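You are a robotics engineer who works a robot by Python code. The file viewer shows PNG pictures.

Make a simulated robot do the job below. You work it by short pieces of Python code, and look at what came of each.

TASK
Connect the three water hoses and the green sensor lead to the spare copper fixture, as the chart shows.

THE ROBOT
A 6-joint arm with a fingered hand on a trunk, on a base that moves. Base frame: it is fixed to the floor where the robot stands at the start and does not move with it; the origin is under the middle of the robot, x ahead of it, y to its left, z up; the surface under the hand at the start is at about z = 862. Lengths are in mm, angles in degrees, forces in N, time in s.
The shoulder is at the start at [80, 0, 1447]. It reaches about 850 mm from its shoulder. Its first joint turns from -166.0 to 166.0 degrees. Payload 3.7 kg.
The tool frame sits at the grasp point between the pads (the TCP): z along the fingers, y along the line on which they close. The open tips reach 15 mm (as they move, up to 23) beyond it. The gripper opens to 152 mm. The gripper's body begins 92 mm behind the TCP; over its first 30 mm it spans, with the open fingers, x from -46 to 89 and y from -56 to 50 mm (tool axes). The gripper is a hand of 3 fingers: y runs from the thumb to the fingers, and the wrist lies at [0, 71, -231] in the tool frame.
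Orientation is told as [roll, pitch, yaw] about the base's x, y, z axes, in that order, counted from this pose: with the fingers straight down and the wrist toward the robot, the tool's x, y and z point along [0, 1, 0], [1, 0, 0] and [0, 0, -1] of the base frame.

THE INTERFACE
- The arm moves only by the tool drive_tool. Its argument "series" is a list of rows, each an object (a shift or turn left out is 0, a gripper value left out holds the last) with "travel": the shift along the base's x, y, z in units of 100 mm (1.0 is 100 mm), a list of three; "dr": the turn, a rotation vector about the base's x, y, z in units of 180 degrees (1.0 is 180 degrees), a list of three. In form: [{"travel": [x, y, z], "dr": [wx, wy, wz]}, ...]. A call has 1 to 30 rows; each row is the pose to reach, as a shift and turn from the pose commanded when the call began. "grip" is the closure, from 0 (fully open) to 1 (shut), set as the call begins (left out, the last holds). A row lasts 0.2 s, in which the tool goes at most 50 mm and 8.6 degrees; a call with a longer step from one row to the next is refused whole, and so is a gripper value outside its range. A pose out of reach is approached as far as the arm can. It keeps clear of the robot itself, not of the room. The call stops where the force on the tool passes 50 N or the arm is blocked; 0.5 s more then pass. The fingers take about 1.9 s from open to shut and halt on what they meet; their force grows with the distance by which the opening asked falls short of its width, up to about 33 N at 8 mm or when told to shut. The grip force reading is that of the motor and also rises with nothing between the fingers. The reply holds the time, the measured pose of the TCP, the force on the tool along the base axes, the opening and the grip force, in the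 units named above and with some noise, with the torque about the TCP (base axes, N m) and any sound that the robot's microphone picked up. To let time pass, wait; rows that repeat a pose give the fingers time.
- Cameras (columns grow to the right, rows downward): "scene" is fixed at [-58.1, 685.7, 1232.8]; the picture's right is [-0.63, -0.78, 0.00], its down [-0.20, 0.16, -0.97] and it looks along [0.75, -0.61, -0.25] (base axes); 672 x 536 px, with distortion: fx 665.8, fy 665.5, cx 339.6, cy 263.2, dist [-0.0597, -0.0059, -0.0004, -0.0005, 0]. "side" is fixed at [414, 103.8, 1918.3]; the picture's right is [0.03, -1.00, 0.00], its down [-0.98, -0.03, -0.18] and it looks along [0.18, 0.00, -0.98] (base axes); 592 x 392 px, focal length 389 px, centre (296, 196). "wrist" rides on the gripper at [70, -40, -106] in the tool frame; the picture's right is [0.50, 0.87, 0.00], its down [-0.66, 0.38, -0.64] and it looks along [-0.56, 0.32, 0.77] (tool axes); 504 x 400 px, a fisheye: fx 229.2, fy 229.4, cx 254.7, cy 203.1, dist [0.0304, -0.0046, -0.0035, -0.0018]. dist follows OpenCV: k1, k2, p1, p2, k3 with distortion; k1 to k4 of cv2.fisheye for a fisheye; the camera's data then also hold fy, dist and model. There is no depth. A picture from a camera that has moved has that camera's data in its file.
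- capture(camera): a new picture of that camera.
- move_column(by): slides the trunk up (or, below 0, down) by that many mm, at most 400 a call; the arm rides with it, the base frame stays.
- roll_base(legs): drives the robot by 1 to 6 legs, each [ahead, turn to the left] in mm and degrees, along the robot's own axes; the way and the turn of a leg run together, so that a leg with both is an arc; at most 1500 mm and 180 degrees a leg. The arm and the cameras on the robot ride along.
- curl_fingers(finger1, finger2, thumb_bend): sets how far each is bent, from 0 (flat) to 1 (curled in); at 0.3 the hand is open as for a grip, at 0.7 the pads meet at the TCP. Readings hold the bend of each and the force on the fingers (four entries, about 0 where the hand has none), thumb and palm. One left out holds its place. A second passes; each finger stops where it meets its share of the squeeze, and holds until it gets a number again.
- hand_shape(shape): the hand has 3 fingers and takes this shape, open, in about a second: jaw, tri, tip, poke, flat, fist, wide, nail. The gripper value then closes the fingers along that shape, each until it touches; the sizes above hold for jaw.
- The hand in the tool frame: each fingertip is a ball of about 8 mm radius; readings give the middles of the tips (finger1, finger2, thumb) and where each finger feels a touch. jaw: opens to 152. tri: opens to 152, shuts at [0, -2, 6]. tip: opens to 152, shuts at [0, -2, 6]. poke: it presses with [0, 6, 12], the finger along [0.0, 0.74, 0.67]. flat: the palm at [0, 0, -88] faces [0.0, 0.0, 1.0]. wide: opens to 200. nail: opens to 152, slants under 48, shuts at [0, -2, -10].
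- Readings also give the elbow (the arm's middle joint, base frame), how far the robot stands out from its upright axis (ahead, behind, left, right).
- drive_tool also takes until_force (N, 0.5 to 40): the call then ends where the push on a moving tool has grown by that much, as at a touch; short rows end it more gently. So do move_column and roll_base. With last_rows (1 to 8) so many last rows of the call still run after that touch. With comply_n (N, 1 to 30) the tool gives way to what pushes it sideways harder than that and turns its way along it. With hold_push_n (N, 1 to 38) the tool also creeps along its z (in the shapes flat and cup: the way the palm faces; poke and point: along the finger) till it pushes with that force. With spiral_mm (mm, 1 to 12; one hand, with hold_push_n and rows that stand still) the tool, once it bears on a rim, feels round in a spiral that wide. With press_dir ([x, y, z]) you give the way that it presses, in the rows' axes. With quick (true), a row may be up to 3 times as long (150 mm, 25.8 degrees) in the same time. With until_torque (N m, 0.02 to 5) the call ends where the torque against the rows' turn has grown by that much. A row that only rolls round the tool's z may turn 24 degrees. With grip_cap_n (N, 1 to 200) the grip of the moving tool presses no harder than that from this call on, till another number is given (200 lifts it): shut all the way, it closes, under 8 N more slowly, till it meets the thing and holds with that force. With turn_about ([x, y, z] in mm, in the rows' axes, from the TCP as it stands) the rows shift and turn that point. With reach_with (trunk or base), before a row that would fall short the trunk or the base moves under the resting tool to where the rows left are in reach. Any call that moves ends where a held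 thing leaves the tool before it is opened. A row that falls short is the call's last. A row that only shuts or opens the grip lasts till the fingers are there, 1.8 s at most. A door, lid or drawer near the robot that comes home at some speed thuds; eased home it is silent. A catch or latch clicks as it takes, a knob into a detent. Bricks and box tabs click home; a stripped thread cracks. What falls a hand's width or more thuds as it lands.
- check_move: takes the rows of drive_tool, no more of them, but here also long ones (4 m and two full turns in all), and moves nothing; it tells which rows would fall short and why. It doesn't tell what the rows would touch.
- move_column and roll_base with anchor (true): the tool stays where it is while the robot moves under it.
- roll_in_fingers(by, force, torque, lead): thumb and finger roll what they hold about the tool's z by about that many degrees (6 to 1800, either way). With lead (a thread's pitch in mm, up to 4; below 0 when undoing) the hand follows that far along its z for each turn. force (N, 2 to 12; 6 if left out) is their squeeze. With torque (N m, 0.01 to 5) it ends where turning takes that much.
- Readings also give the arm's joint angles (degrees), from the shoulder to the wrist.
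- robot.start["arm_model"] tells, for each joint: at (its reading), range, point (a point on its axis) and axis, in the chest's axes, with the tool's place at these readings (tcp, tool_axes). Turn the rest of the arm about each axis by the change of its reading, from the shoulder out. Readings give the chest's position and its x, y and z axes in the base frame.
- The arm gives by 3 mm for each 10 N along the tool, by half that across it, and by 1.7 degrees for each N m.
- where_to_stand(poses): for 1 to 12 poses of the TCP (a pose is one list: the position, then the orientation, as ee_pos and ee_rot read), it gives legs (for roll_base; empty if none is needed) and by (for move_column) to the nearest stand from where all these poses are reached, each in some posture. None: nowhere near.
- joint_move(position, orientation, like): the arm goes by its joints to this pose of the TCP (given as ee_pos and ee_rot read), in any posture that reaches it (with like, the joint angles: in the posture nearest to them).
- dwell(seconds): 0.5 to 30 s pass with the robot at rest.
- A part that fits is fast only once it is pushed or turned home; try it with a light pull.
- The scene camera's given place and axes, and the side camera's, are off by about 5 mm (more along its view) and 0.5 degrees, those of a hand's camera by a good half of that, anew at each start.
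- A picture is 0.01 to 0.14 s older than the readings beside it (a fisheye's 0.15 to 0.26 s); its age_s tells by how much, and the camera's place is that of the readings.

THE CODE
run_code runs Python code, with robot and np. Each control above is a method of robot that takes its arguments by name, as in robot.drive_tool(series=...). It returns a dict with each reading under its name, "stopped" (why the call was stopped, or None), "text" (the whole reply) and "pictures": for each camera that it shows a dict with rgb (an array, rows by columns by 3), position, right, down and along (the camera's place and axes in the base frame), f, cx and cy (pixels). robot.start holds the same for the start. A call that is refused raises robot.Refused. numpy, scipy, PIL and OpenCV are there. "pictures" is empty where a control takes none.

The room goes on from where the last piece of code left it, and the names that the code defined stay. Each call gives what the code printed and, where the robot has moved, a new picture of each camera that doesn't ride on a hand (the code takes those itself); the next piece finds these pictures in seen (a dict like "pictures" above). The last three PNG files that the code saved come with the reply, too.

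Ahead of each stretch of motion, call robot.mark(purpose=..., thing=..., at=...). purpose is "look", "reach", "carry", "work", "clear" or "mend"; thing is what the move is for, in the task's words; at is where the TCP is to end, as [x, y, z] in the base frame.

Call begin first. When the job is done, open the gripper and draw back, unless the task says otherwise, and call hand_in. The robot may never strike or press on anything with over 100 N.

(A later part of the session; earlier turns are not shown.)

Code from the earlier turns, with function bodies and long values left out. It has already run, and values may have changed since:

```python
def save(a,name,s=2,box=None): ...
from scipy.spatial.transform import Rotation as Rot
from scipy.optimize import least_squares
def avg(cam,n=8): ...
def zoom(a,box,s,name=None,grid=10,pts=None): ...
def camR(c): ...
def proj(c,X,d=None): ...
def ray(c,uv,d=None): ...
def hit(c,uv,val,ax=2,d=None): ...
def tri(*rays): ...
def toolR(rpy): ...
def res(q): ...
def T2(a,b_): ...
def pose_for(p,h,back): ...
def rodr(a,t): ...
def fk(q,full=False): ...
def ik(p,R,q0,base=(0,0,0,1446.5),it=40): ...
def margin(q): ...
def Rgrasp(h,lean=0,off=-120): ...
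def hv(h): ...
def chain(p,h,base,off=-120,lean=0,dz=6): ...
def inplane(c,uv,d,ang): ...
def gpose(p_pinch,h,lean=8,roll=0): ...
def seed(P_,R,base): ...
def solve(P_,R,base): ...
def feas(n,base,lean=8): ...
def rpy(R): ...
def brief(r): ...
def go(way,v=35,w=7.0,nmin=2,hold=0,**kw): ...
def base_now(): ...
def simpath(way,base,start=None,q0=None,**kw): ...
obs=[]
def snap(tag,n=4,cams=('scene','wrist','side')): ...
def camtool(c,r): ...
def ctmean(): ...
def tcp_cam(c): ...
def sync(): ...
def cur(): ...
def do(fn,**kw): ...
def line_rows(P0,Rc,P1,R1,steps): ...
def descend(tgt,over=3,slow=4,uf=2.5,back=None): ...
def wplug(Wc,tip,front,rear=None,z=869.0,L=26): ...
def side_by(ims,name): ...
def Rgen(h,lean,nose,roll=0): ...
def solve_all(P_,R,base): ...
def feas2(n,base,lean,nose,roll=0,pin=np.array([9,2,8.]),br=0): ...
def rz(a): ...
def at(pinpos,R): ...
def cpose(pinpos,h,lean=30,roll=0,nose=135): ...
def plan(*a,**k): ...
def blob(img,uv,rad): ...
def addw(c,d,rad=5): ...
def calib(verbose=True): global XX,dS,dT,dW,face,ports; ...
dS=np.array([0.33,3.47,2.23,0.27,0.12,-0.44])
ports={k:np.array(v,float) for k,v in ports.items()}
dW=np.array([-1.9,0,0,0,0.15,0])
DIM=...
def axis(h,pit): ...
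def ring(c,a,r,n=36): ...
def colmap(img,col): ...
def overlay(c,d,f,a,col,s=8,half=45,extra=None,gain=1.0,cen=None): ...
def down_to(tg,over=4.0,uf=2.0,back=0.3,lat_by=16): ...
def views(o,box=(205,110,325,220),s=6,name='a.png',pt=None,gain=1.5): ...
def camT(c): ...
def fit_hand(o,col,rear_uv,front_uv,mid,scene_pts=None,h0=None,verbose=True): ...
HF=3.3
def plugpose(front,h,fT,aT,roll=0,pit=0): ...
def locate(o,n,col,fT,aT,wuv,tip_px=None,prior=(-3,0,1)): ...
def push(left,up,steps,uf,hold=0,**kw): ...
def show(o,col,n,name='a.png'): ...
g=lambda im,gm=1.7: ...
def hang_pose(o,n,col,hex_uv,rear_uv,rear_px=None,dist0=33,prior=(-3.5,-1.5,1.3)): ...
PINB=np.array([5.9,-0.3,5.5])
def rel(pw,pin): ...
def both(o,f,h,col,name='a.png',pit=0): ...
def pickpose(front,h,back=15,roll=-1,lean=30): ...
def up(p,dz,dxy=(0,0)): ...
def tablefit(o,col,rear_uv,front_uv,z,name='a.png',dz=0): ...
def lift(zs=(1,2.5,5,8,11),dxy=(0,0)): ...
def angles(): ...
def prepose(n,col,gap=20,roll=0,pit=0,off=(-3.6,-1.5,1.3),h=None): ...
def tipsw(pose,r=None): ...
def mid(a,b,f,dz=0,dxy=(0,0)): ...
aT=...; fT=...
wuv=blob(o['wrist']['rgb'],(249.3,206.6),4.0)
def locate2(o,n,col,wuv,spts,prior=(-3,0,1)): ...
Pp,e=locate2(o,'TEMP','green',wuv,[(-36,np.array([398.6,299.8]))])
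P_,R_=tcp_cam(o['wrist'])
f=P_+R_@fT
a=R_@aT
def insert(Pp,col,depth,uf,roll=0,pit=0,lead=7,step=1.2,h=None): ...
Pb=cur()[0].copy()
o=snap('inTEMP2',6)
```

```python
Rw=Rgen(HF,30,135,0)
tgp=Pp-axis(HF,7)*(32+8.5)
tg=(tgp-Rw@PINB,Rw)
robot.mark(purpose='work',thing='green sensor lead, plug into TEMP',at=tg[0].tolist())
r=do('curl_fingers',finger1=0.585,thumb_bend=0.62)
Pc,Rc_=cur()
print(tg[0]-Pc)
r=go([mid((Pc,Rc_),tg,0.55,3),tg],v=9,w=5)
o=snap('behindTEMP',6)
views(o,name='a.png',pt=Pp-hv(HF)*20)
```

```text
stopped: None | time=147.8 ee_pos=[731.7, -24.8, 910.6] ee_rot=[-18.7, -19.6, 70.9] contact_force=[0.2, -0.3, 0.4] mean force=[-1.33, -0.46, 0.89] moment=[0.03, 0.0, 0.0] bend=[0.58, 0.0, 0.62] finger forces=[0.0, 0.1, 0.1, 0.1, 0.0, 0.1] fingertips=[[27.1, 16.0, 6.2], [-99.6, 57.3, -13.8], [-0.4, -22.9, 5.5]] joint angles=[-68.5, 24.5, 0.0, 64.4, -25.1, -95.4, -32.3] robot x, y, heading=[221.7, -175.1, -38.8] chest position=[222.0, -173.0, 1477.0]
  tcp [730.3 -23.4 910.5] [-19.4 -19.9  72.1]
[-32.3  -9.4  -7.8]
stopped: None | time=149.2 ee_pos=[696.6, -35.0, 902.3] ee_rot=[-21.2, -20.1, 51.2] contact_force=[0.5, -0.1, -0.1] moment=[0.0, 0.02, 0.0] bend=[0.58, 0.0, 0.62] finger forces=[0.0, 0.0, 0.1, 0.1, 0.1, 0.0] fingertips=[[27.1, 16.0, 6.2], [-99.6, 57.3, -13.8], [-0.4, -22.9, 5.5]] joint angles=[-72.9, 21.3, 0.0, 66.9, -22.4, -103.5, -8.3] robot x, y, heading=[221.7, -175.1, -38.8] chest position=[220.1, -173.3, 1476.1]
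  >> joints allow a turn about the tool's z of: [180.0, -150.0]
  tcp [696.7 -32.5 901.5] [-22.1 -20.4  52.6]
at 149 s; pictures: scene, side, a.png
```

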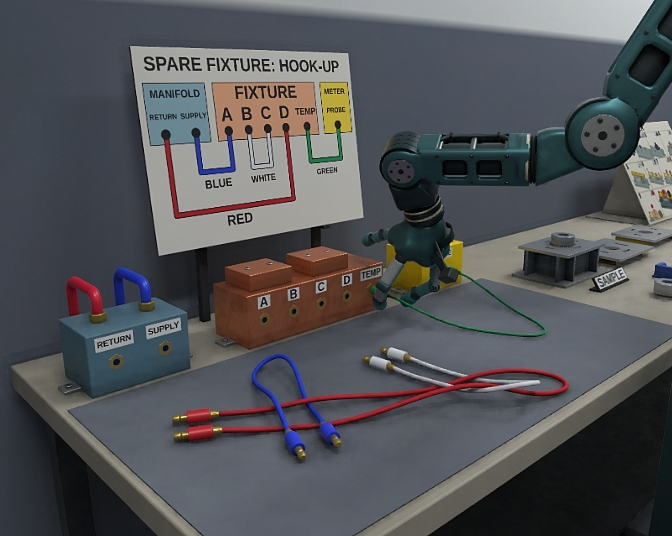

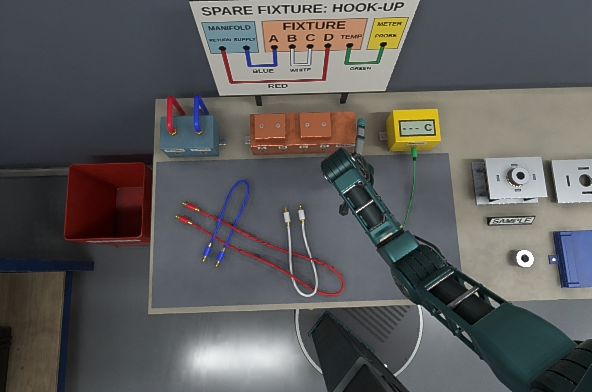

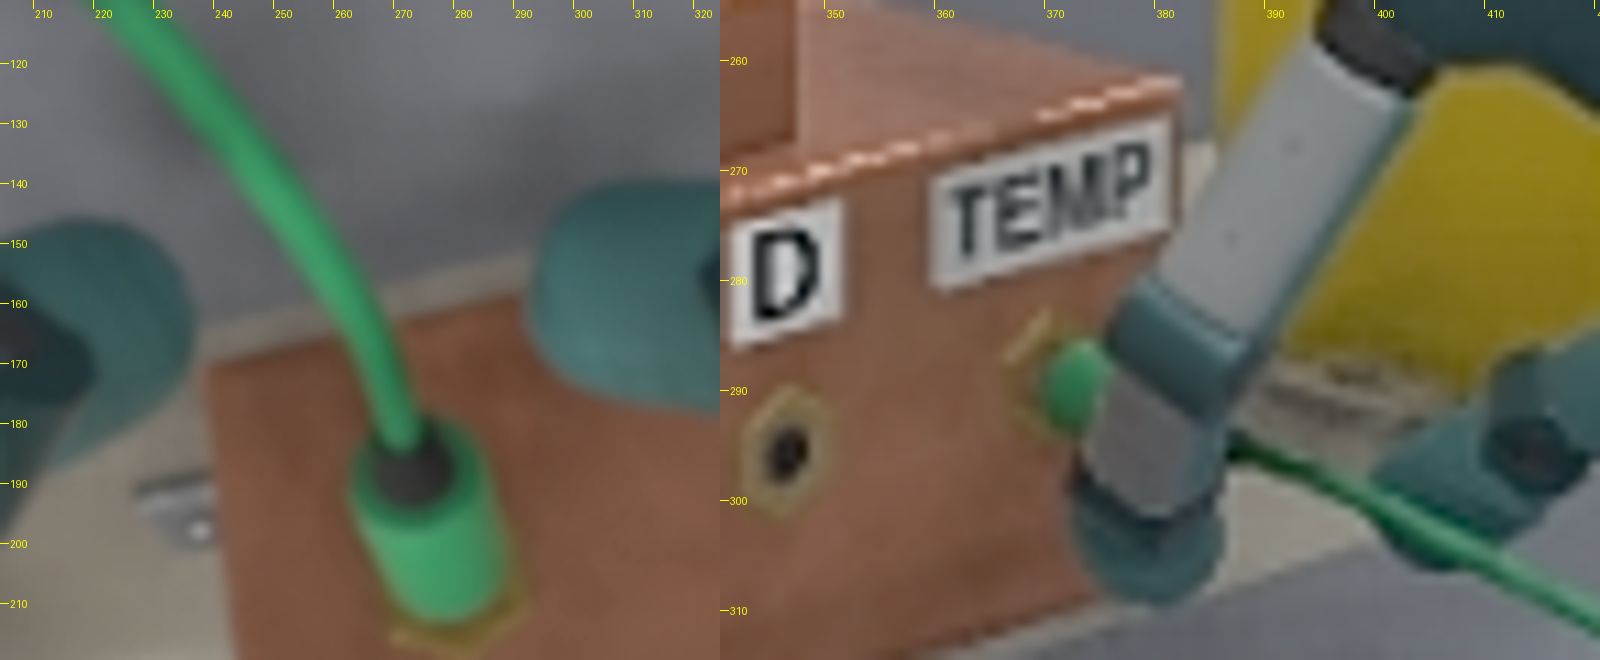

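```python
def hang2(o,n,col,hex_uv,rear_uv,spts=(),dist0=31,prior=(-4,-1.5,1.5),sd=3,name='a.png',Pprior=None):
    c=o['wrist']; PP=ports[n]+np.array(prior) if Pprior is None else Pprior
    def res(q):
        P=q[:3];a=axis(q[3],q[4]);rear=P-a*q[5];off=ports[n]-P
        R=[(proj(c,P,dW)[0]-hex_uv)/.6,(proj(c,rear,dW)[0]-rear_uv)/.4,(P-PP)/np.array([2,3,2]),[(q[5]-dist0)/sd]]
        for s_,uv in spts: R.append((proj(o['scene'],rear+a*s_+off,dS)[0]-uv)/.6)
        return np.concatenate(R)
    s=least_squares(res,np.r_[PP,HF,3,dist0]);q=s.x;a=axis(q[3],q[4]);P=q[:3];rear=P-a*q[5];off=ports[n]-P
    print('port',P,'head %.1f pitch %.1f rear face %.1f from the box'%tuple(q[3:]),s.fun.round(1),'rear rel PINB',rel(rear,PINB).round(1))
    ex=[(rear-a*10,3.5,'white'),(P,10,'cyan')]
    side_by([overlay(c,dW,rear+a*26,a,col,s=10,half=40,extra=ex,gain=1.4),overlay(o['scene'],dS,rear+a*26+off,a,col,s=14,half=25,gain=1.4,extra=[(e[0]+off,e[1],e[2]) for e in ex])],name)
    return P,a,q[5]
Pp,ap,dd=hang2(o,'TEMP','green',np.array([280,205.7]),np.array([273.7,188.2]),[(-10,np.array([388,295.2]))],dist0=30,Pprior=Pp)
```

```text
port [736.7 -23.8 899.3] head 2.2 pitch 2.0 rear face 30.8 from the box [ 0.1  0.4 -0.1 -0.1 -0.1  0.9 -0.7  0.3 -0.4 -0.5] rear rel PINB [10.7  3.   3.7]
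at 149 s; pictures: a.png
```

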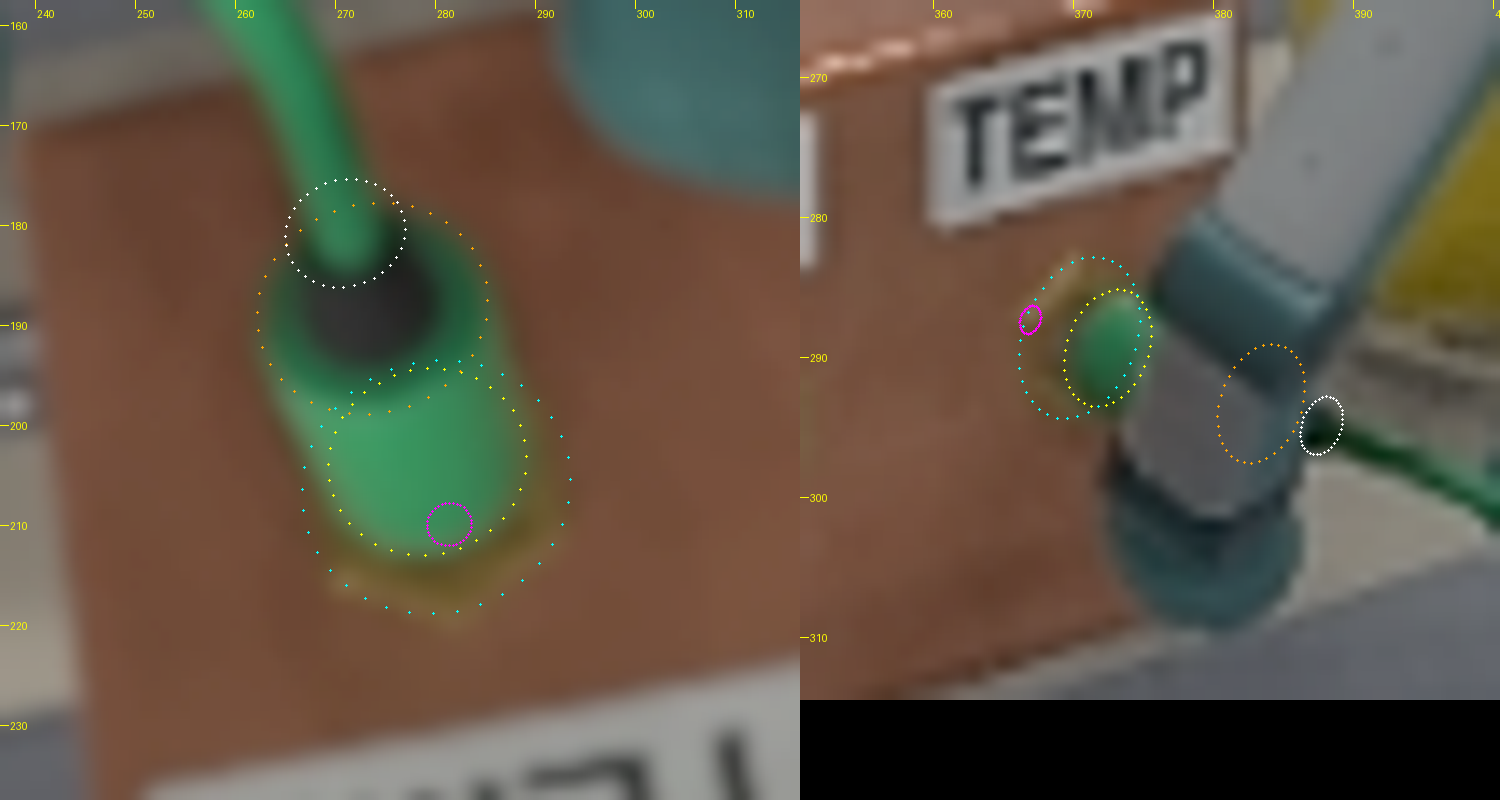

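```python
def shift(f,l,u,n=2,hold=0):
    d=hv(HF)*f+hv(HF+90)*l+np.array([0,0,u])
    return do('drive_tool',series=[{'travel':(d*(i+1)/n/100).tolist()} for i in range(n)]+[{'travel':(d/100).tolist()}]*hold)
r=shift(2.0,3.4,4.0)
r=do('curl_fingers',finger1=0.675,thumb_bend=0.70)
o=snap('tailTEMP',6)
views(o,name='a.png',pt=Pp-hv(HF)*20);print(angles())
```

```text
stopped: None | time=149.8 ee_pos=[700.8, -29.9, 907.2] ee_rot=[-21.3, -20.0, 51.4] contact_force=[0.2, 0.7, -0.1] moment=[0.01, -0.02, 0.03] bend=[0.58, 0.0, 0.62] finger forces=[0.0, 0.1, 0.1, 0.0, 0.1, 0.0] fingertips=[[27.1, 16.0, 6.2], [-99.6, 57.3, -13.8], [-0.4, -22.9, 5.5]] joint angles=[-73.0, 22.2, 0.0, 66.7, -22.4, -104.2, -8.5] robot x, y, heading=[221.7, -175.1, -38.8] chest position=[220.4, -173.1, 1476.1]
  >> joints allow a turn about the tool's z of: [180.0, -150.0]
  tcp [700.9 -29.7 908.5] [-22.  -20.3  52.7]
stopped: None | time=151.1 ee_pos=[700.7, -29.4, 907.1] ee_rot=[-21.3, -20.0, 51.4] contact_force=[-1.3, -1.0, -0.1] mean force=[-0.51, -0.35, -0.15] moment=[0.0, 0.06, 0.02] bend=[0.67, 0.0, 0.7] finger forces=[1.9, 0.0, 0.0, 0.0, 2.3, 0.0] fingertips=[[12.7, 6.2, 6.6], [-99.6, 57.3, -13.8], [0.4, -8.1, 6.2]] joint angles=[-73.1, 22.3, 0.0, 66.4, -22.4, -104.1, -8.5] robot x, y, heading=[221.7, -175.1, -38.8] chest position=[219.9, -173.4, 1476.1]
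  >> touch: [[6.7, 3.4, 7.7], -, [4.6, -2.0, 6.7]]
  tcp [700.8 -29.2 908.4] [-21.9 -20.3  52.7]
[(-1, np.float64(6.7)), (-2, np.float64(7.4))]
at 151 s; pictures: scene, side, a.png
```

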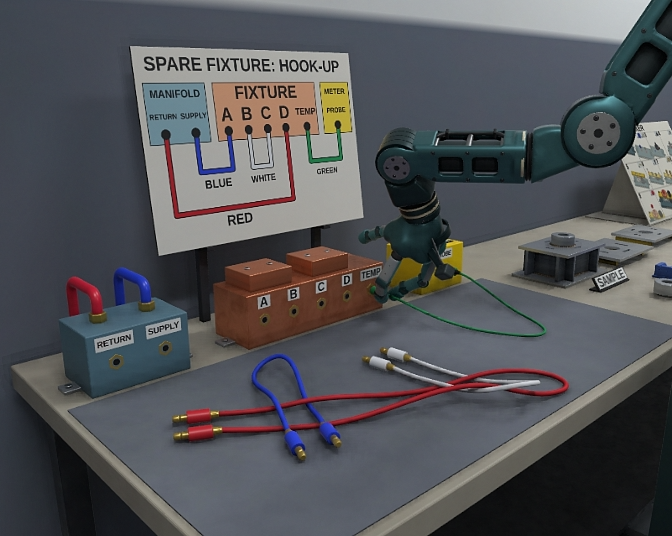

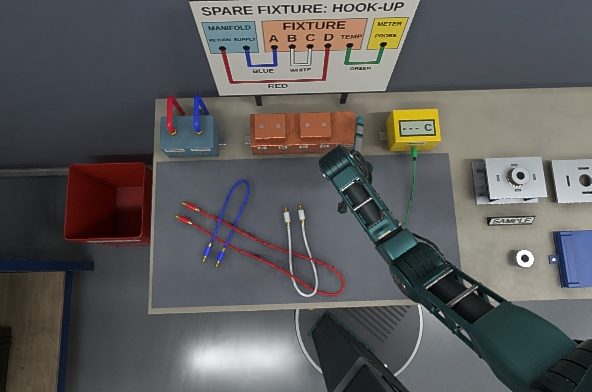

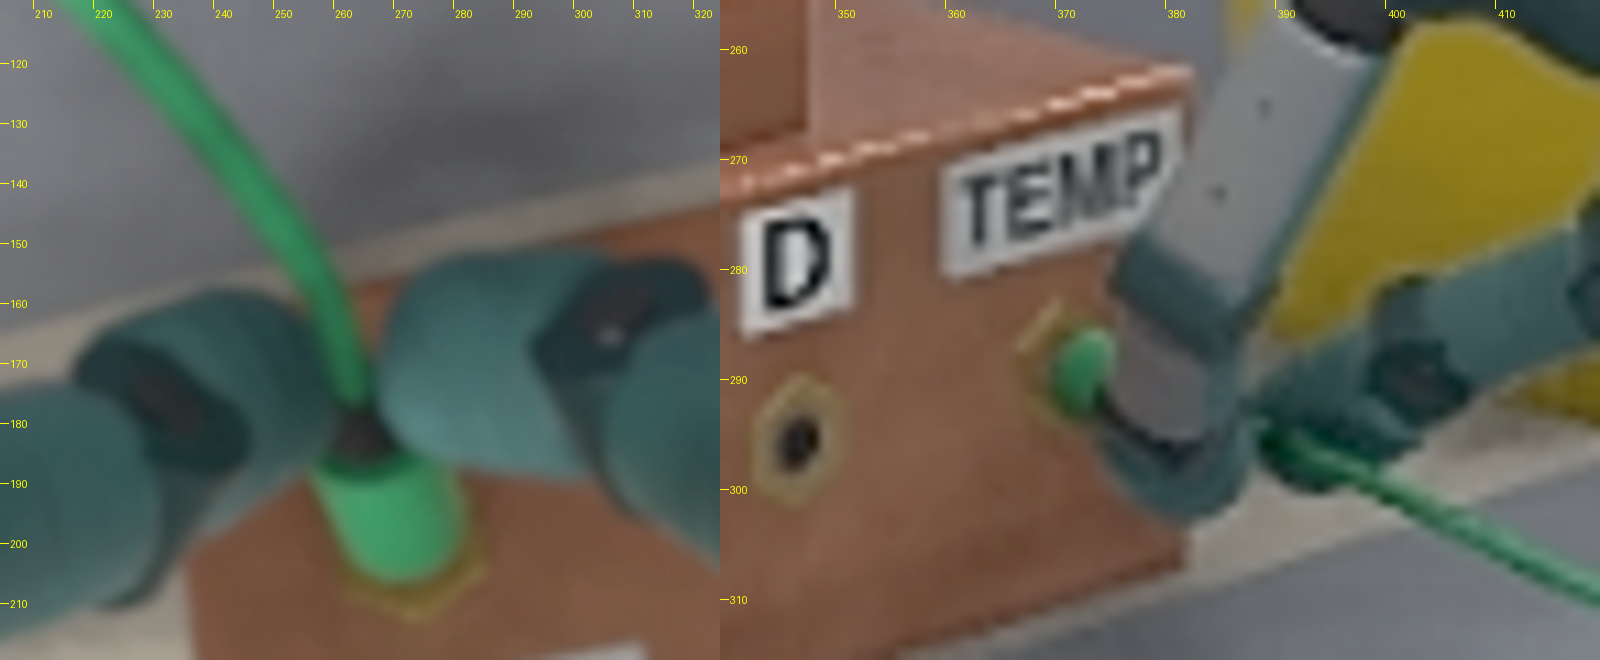

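```python
Pb=cur()[0].copy()
r=push(0,0.5,list(np.arange(2,24.1,1.375)),14)
print('moved',(cur()[0]-Pb)@hv(HF),angles())
o=snap('homeTEMP',6)
views(o,name='a.png',pt=Pp-hv(HF)*20)
```

```text
stopped: stopped in row 16: the force on the tool changed by as much as was asked; the commanded pose now lies on the row's line, as far along as the tool got | time=154.7 ee_pos=[710.5, -30.6, 907.0] ee_rot=[-21.0, -19.7, 51.3] contact_force=[-5.7, -1.2, 2.4] moment=[0.02, 0.05, -0.03] bend=[0.65, 0.0, 0.7] finger forces=[4.0, 0.1, 0.0, 0.0, 9.1, 0.0] fingertips=[[15.2, 7.5, 6.7], [-99.6, 57.3, -13.8], [0.2, -10.8, 7.9]] joint angles=[-72.2, 24.2, 0.0, 63.2, -22.4, -102.9, -9.0] robot x, y, heading=[221.8, -175.2, -38.8] chest position=[219.0, -172.9, 1477.5]
  >> touch: [[10.2, 5.3, 8.2], -, [0.1, -4.4, 8.7]]
  >> joints allow a turn about the tool's z of: [180.0, -150.0]
  >> stopped in row 16: the force on the tool changed by as much as was asked; the commanded pose now lies on the row's line, as far along as the tool got
  tcp [707.4 -30.5 907.8] [-21.7 -20.1  52.5]
moved 6.5569983366048845 [(3, np.float64(5.7)), (-14, np.float64(6.5))]
at 155 s; pictures: scene, side, a.png
```

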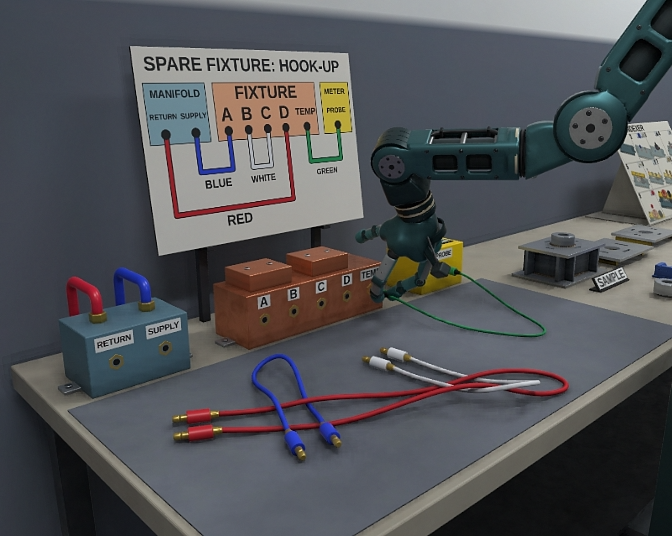

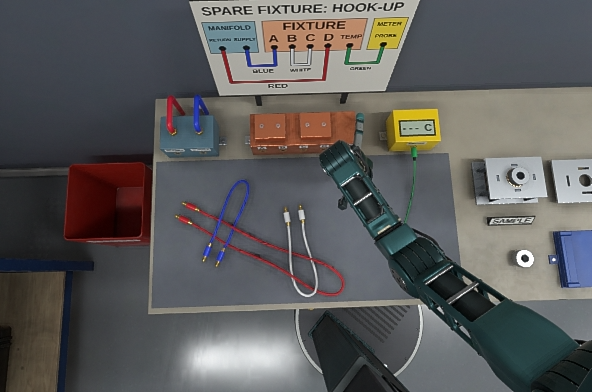

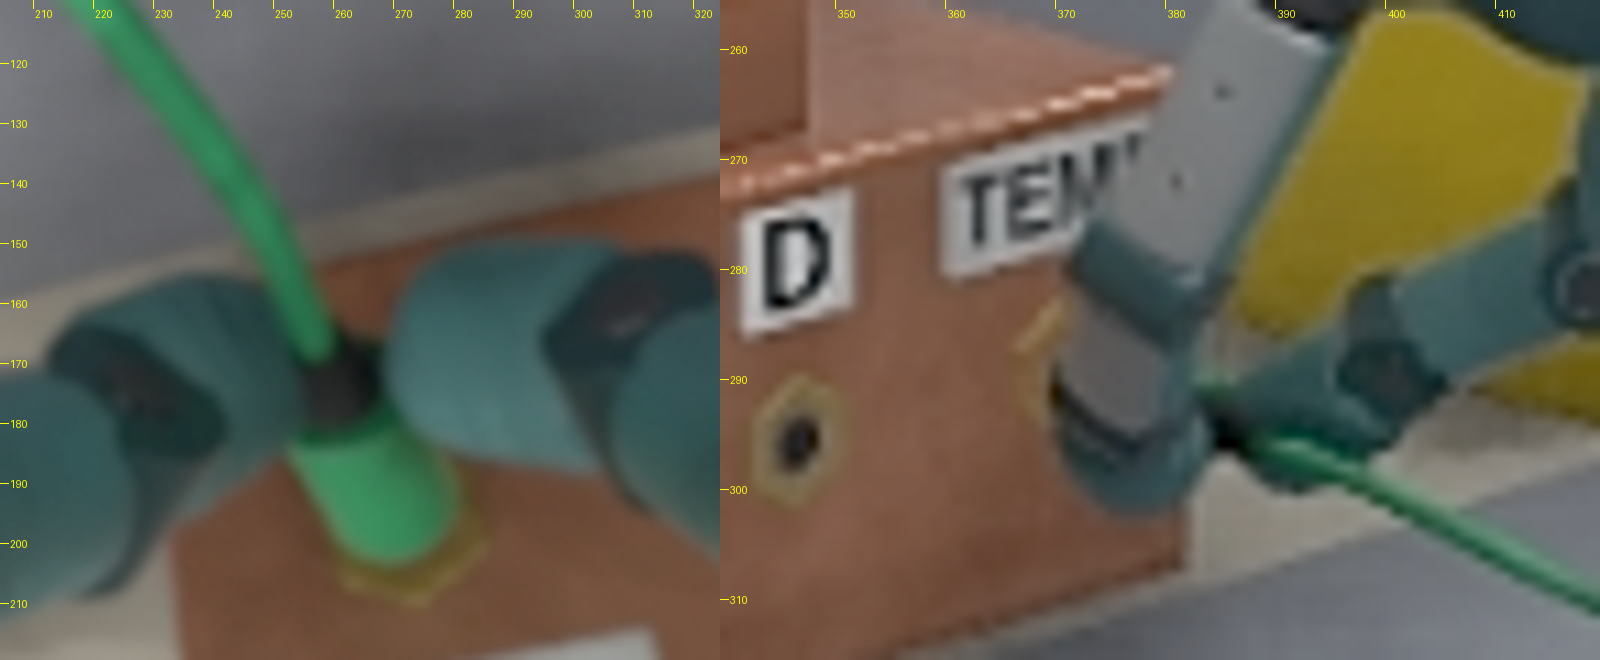

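```python
Pp2,ap,dd=hang2(o,'TEMP','green',np.array([273.0,196.6]),np.array([261.3,173.5]),[(-10,np.array([387.8,295.3]))],dist0=30.5,Pprior=Pp)
o_prev=[ob for ob in obs if ob['tag']=='pushed'][-1]
side_by([zoom(g(o_prev['wrist']['rgb'],1.5),(235,150,300,215),12),zoom(g(o['wrist']['rgb'],1.5),(235,150,300,215),12)],'b.png')
```

```text
port [736.7 -25.3 901.2] head 5.6 pitch 5.7 rear face 30.0 from the box [-0.3 -0.8  0.2  0.3 -0.  -0.5  0.9 -0.2  0.9  1. ] rear rel PINB [ 0.8 -1.7 -2.7]
at 155 s; pictures: a.png, b.png
```

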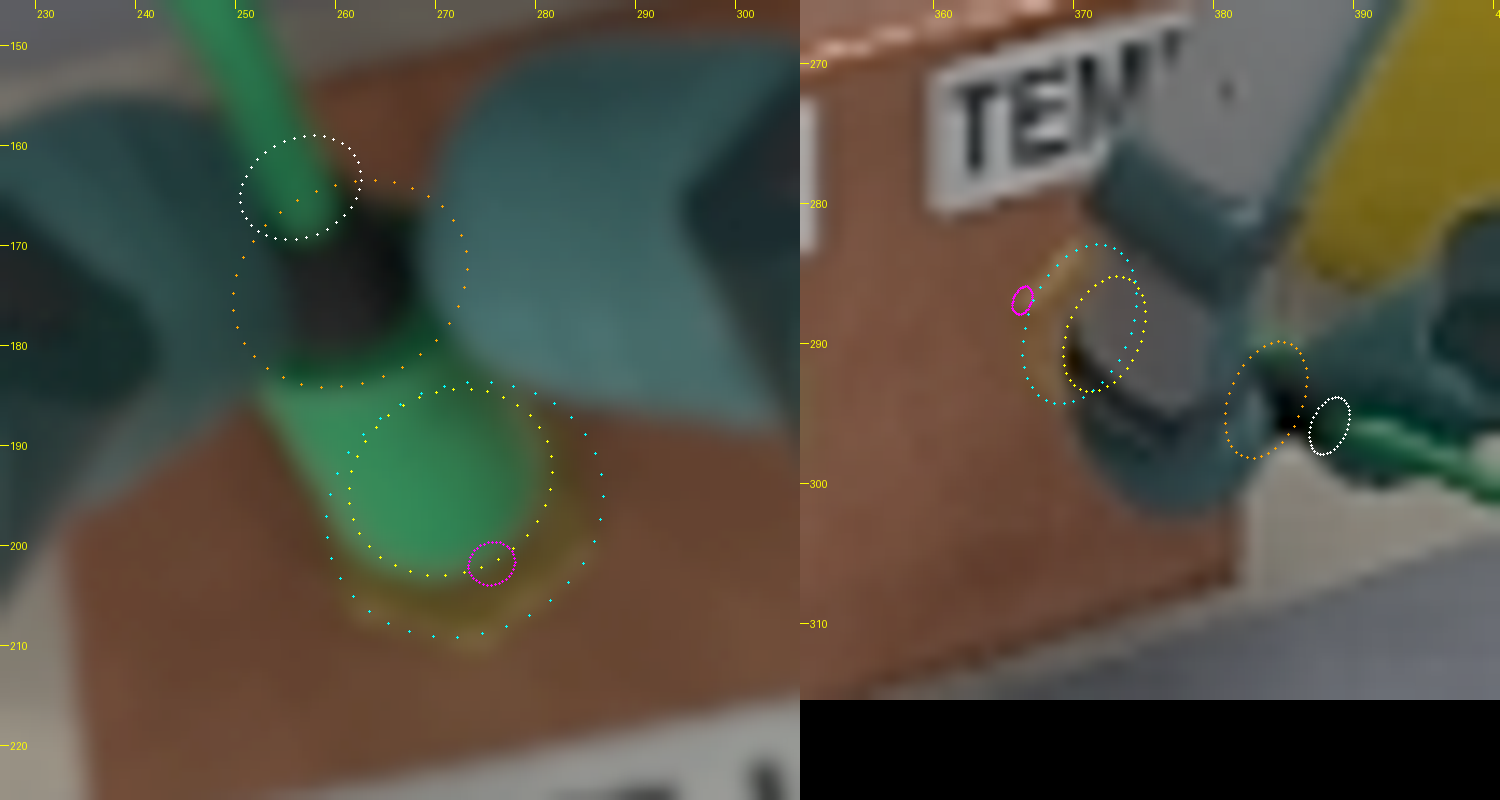

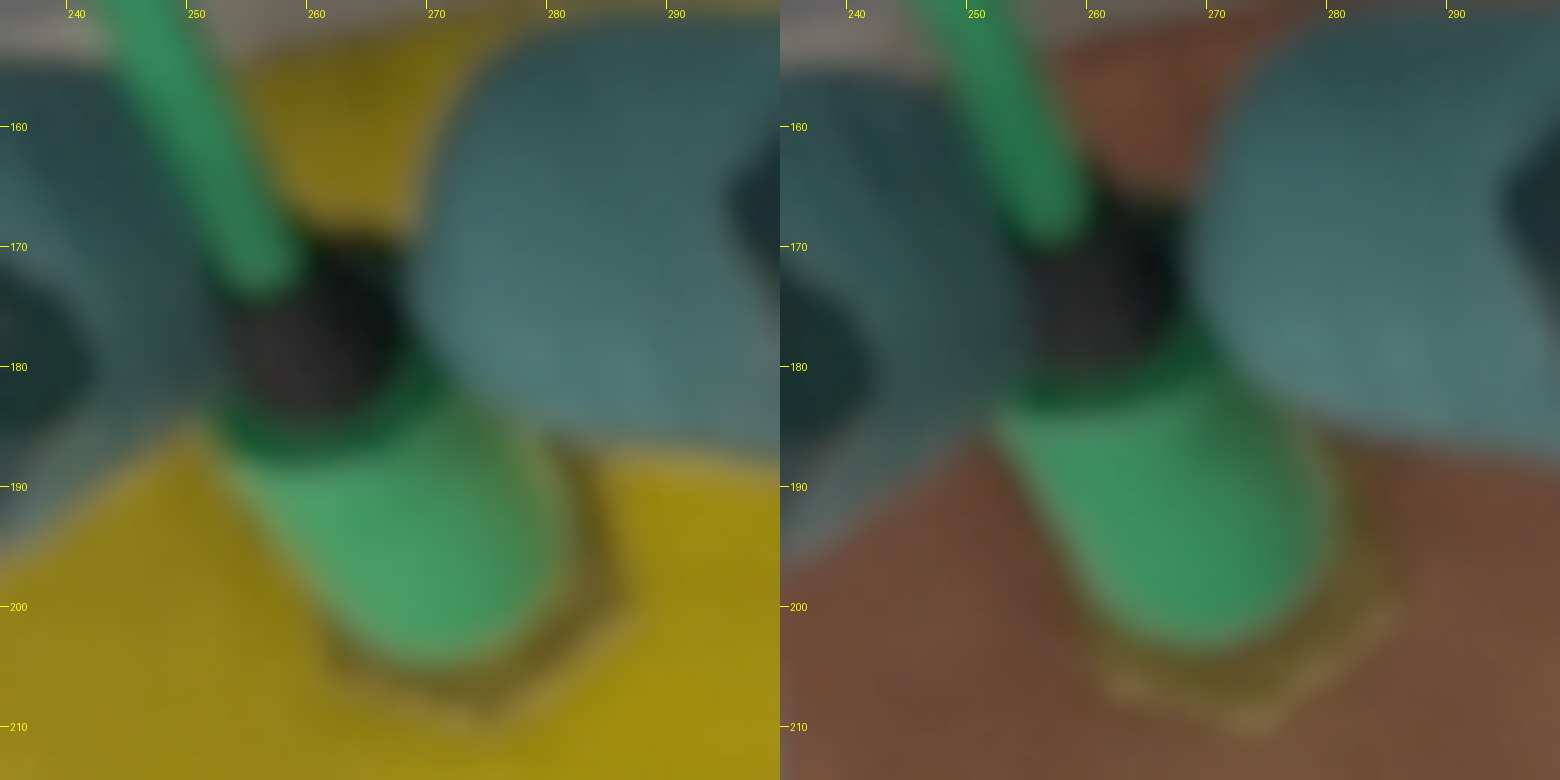

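```python
robot.mark(purpose='mend',thing='green sensor lead, plug into TEMP',at=(cur()[0]-hv(HF)*7).tolist())
r=do('curl_fingers',finger1=0.615,thumb_bend=0.655)
r=shift(-12.5,0.5,-1.2,n=3)
o=snap('behindTEMP2',6)
o_prev=[ob for ob in obs if ob['tag']=='behind'][-1]
side_by([zoom(g(o_prev['wrist']['rgb'],1.5),(235,150,300,215),12),zoom(g(o['wrist']['rgb'],1.5),(235,150,300,215),12)],'b.png')
```

```text
stopped: None | time=155.8 ee_pos=[713.5, -28.9, 906.4] ee_rot=[-21.4, -20.2, 51.4] contact_force=[-0.1, 0.5, 0.2] mean force=[-1.69, -0.51, 0.39] moment=[0.0, -0.04, 0.01] bend=[0.6, 0.0, 0.65] finger forces=[0.0, 0.0, 0.0, 0.0, 0.0, 0.0] fingertips=[[22.9, 13.8, 7.6], [-99.6, 57.3, -13.8], [0.8, -17.6, 6.2]] joint angles=[-72.2, 24.4, 0.0, 62.9, -22.5, -102.3, -8.6] robot x, y, heading=[221.7, -175.1, -38.8] chest position=[221.9, -172.9, 1477.3]
  tcp [713.9 -27.7 907.2] [-21.9 -20.4  52.6]
stopped: None | time=156.9 ee_pos=[698.8, -29.6, 906.3] ee_rot=[-21.4, -20.2, 51.4] contact_force=[-0.4, -0.5, 0.2] moment=[0.01, -0.03, -0.01] bend=[0.6, 0.0, 0.65] finger forces=[0.0, 0.0, 0.0, 0.0, 0.1, 0.0] fingertips=[[22.9, 13.8, 7.6], [-99.6, 57.3, -13.8], [0.8, -17.6, 6.2]] joint angles=[-73.2, 22.0, 0.0, 66.6, -22.4, -103.9, -8.2] robot x, y, heading=[221.7, -175.1, -38.8] chest position=[221.3, -173.2, 1476.8]
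  >> joints allow a turn about the tool's z of: [180.0, -150.0]
  tcp [697.9 -28.9 906.6] [-21.9 -20.4  52.5]
at 157 s; pictures: scene, side, b.png
```

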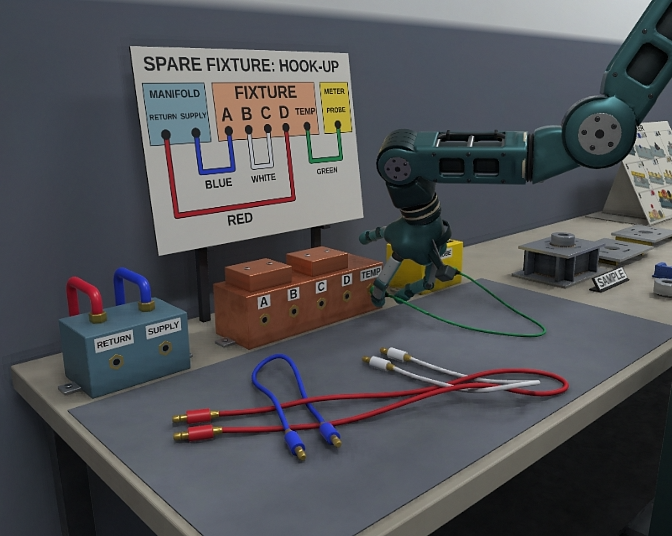

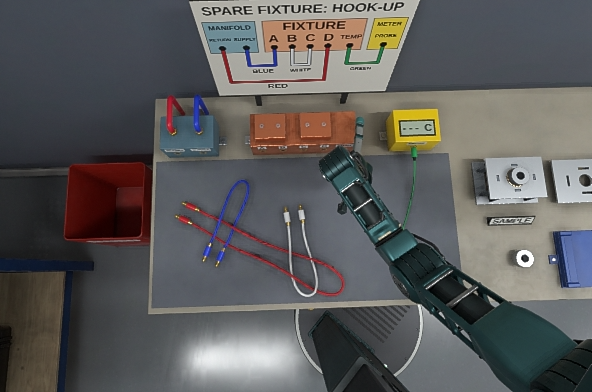

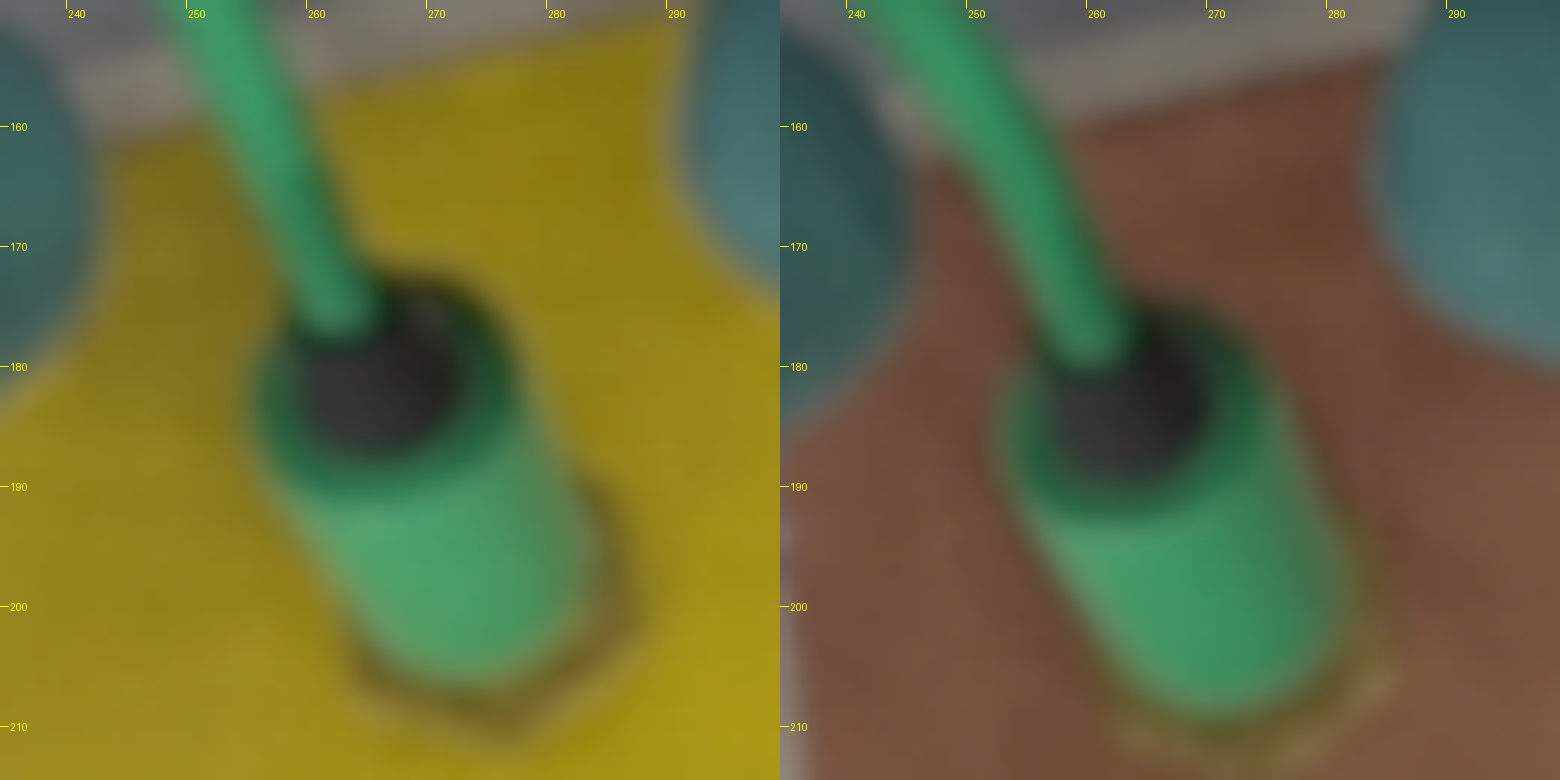

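```python
robot.mark(purpose='work',thing='green sensor lead, plug into TEMP',at=(cur()[0]+hv(HF)*20).tolist())
r=shift(1.2,-1.2,0,n=1)
r=do('curl_fingers',finger1=0.675,thumb_bend=0.70)
print(angles())
Pb=cur()[0].copy()
r=push(0,0,list(np.arange(1.5,13.1,1.15)),14)
print('moved',(cur()[0]-Pb)@hv(HF),angles())
o=snap('pushTEMP2',6)
o_prev=[ob for ob in obs if ob['tag']=='pushed'][-1]
side_by([zoom(g(o_prev['wrist']['rgb'],1.5),(235,150,300,215),10),zoom(g(o['wrist']['rgb'],1.5),(235,150,300,215),10),zoom(g(o['scene']['rgb'],1.5),(360,275,400,310),14)],'b.png')
```

```text
stopped: None | time=157.3 ee_pos=[702.7, -30.4, 907.0] ee_rot=[-21.4, -20.2, 51.4] contact_force=[-0.5, 0.8, -0.2] moment=[0.0, 0.0, 0.0] bend=[0.6, 0.0, 0.65] finger forces=[0.0, 0.1, 0.0, 0.1, 0.0, 0.0] fingertips=[[22.9, 13.8, 7.6], [-99.6, 57.3, -13.8], [0.8, -17.6, 6.2]] joint angles=[-73.0, 22.1, 0.0, 66.6, -22.5, -103.9, -8.4] robot x, y, heading=[221.7, -175.1, -38.8] chest position=[221.4, -173.2, 1476.8]
  >> joints allow a turn about the tool's z of: [180.0, -150.0]
  tcp [700.2 -29.7 907.9] [-22.  -20.4  52.5]
stopped: None | time=158.6 ee_pos=[702.5, -30.2, 907.2] ee_rot=[-21.4, -20.2, 51.4] contact_force=[-1.0, 0.8, -0.3] mean force=[-0.26, -0.04, -0.08] moment=[-0.03, 0.01, 0.04] bend=[0.67, 0.0, 0.7] finger forces=[2.1, 0.0, 0.0, 0.0, 1.8, 0.0] fingertips=[[12.2, 7.4, 6.8], [-99.6, 57.3, -13.8], [0.3, -8.3, 5.8]] joint angles=[-73.0, 22.1, 0.0, 66.6, -22.5, -103.9, -8.4] robot x, y, heading=[221.7, -175.1, -38.8] chest position=[221.2, -173.1, 1476.8]
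  >> touch: [[6.8, 3.0, 7.2], -, [4.0, -2.5, 5.6]]
  tcp [700.  -29.5 908. ] [-22.  -20.4  52.5]
[(0, np.float64(7.0)), (-7, np.float64(6.9))]
stopped: None | time=161.3 ee_pos=[707.5, -29.8, 905.9] ee_rot=[-21.0, -19.6, 51.5] contact_force=[-9.0, 1.6, 0.3] moment=[-0.01, 0.1, 0.13] bend=[0.66, 0.0, 0.7] finger forces=[7.3, 0.0, 0.0, 0.0, 1.6, 0.0] fingertips=[[14.7, 8.3, 6.8], [-99.6, 57.3, -13.8], [0.5, -10.5, 7.3]] joint angles=[-72.2, 24.0, 0.0, 63.2, -22.4, -102.7, -9.1] robot x, y, heading=[221.7, -175.1, -38.8] chest position=[217.7, -171.3, 1477.1]
  >> touch: [[9.4, 9.3, 9.5], -, [0.8, -2.6, 8.2]]
  >> joints allow a turn about the tool's z of: [180.0, -150.0]
  tcp [707.1 -30.8 904.8] [-21.6 -19.9  52.7]
moved 6.962916007707139 [(2, np.float64(6.0)), (-13, np.float64(8.0))]
at 161 s; pictures: scene, side, b.png
```

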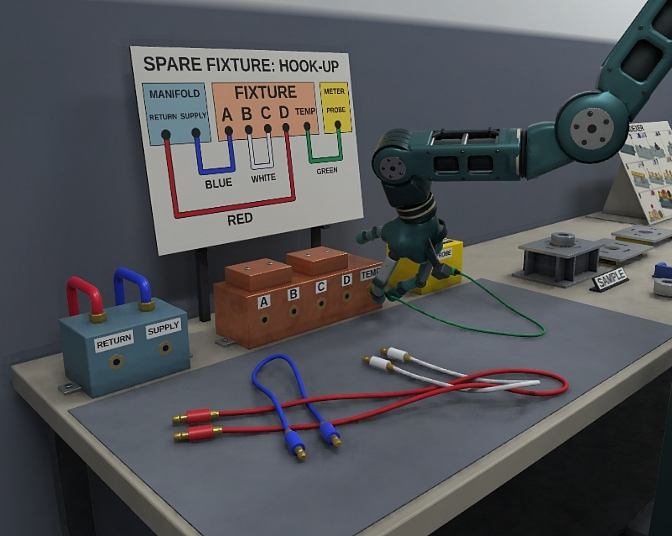

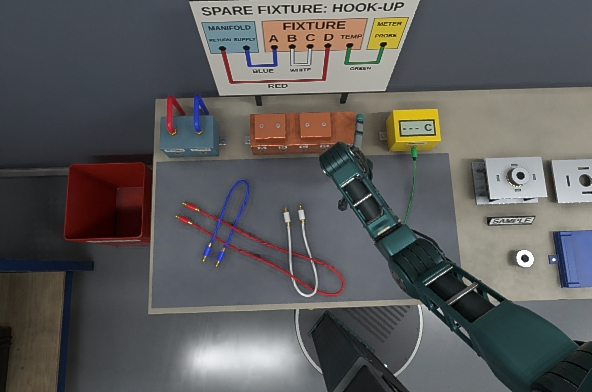

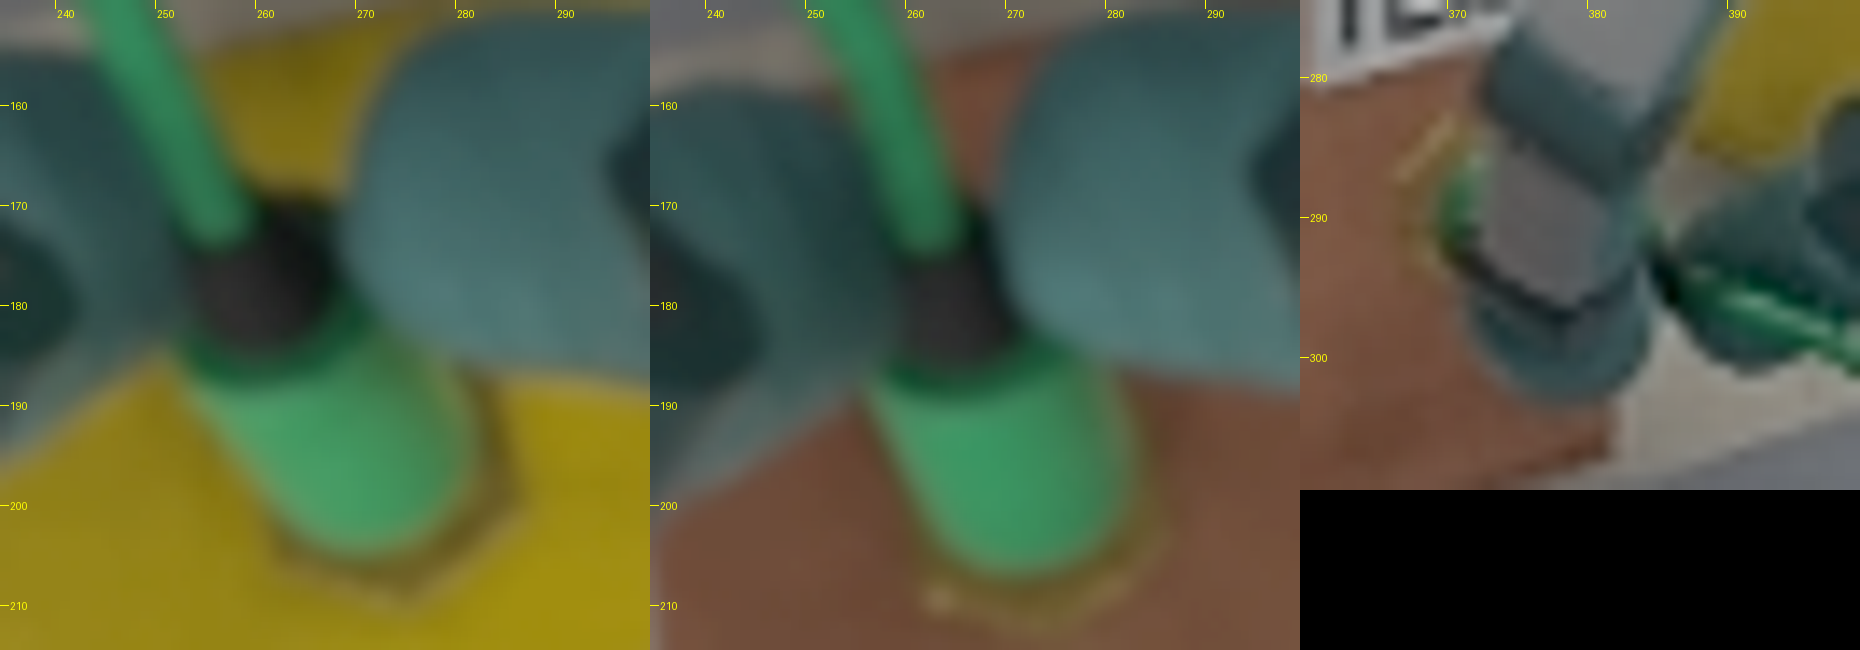

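```python
r=push(1.0,0,list(np.arange(0.9,10.1,0.9)),9)
print('moved',(cur()[0]-Pb)@hv(HF),angles())
o=snap('pushTEMP3',6)
o_prev=[ob for ob in obs if ob['tag']=='pushed3'][-1]
side_by([zoom(g(o_prev['wrist']['rgb'],1.5),(235,150,300,215),10),zoom(g(o['wrist']['rgb'],1.5),(235,150,300,215),10),zoom(g(o['scene']['rgb'],1.5),(360,275,400,310),14)],'b.png')
```

```text
stopped: None | time=164.0 ee_pos=[720.9, -28.4, 904.9] ee_rot=[-21.2, -19.8, 51.3] contact_force=[-3.6, -0.9, -0.1] moment=[-0.01, 0.02, 0.04] bend=[0.65, 0.0, 0.68] finger forces=[7.8, 0.0, 0.0, 0.0, 8.9, 0.0] fingertips=[[14.7, 8.3, 6.8], [-99.6, 57.3, -13.8], [0.1, -11.3, 6.3]] joint angles=[-71.6, 26.4, 0.0, 58.9, -22.5, -100.6, -8.6] robot x, y, heading=[221.7, -175.1, -38.8] chest position=[220.8, -172.7, 1477.4]
  >> touch: [[8.9, 5.5, 4.5], -, [2.5, -7.1, 3.6]]
  >> joints allow a turn about the tool's z of: [180.0, -150.0]
  tcp [721.4 -30.  904.7] [-21.8 -19.9  52.5]
moved 21.354801862191735 [(-27, np.float64(6.8)), (-32, np.float64(5.5))]
at 164 s; pictures: scene, side, b.png
```

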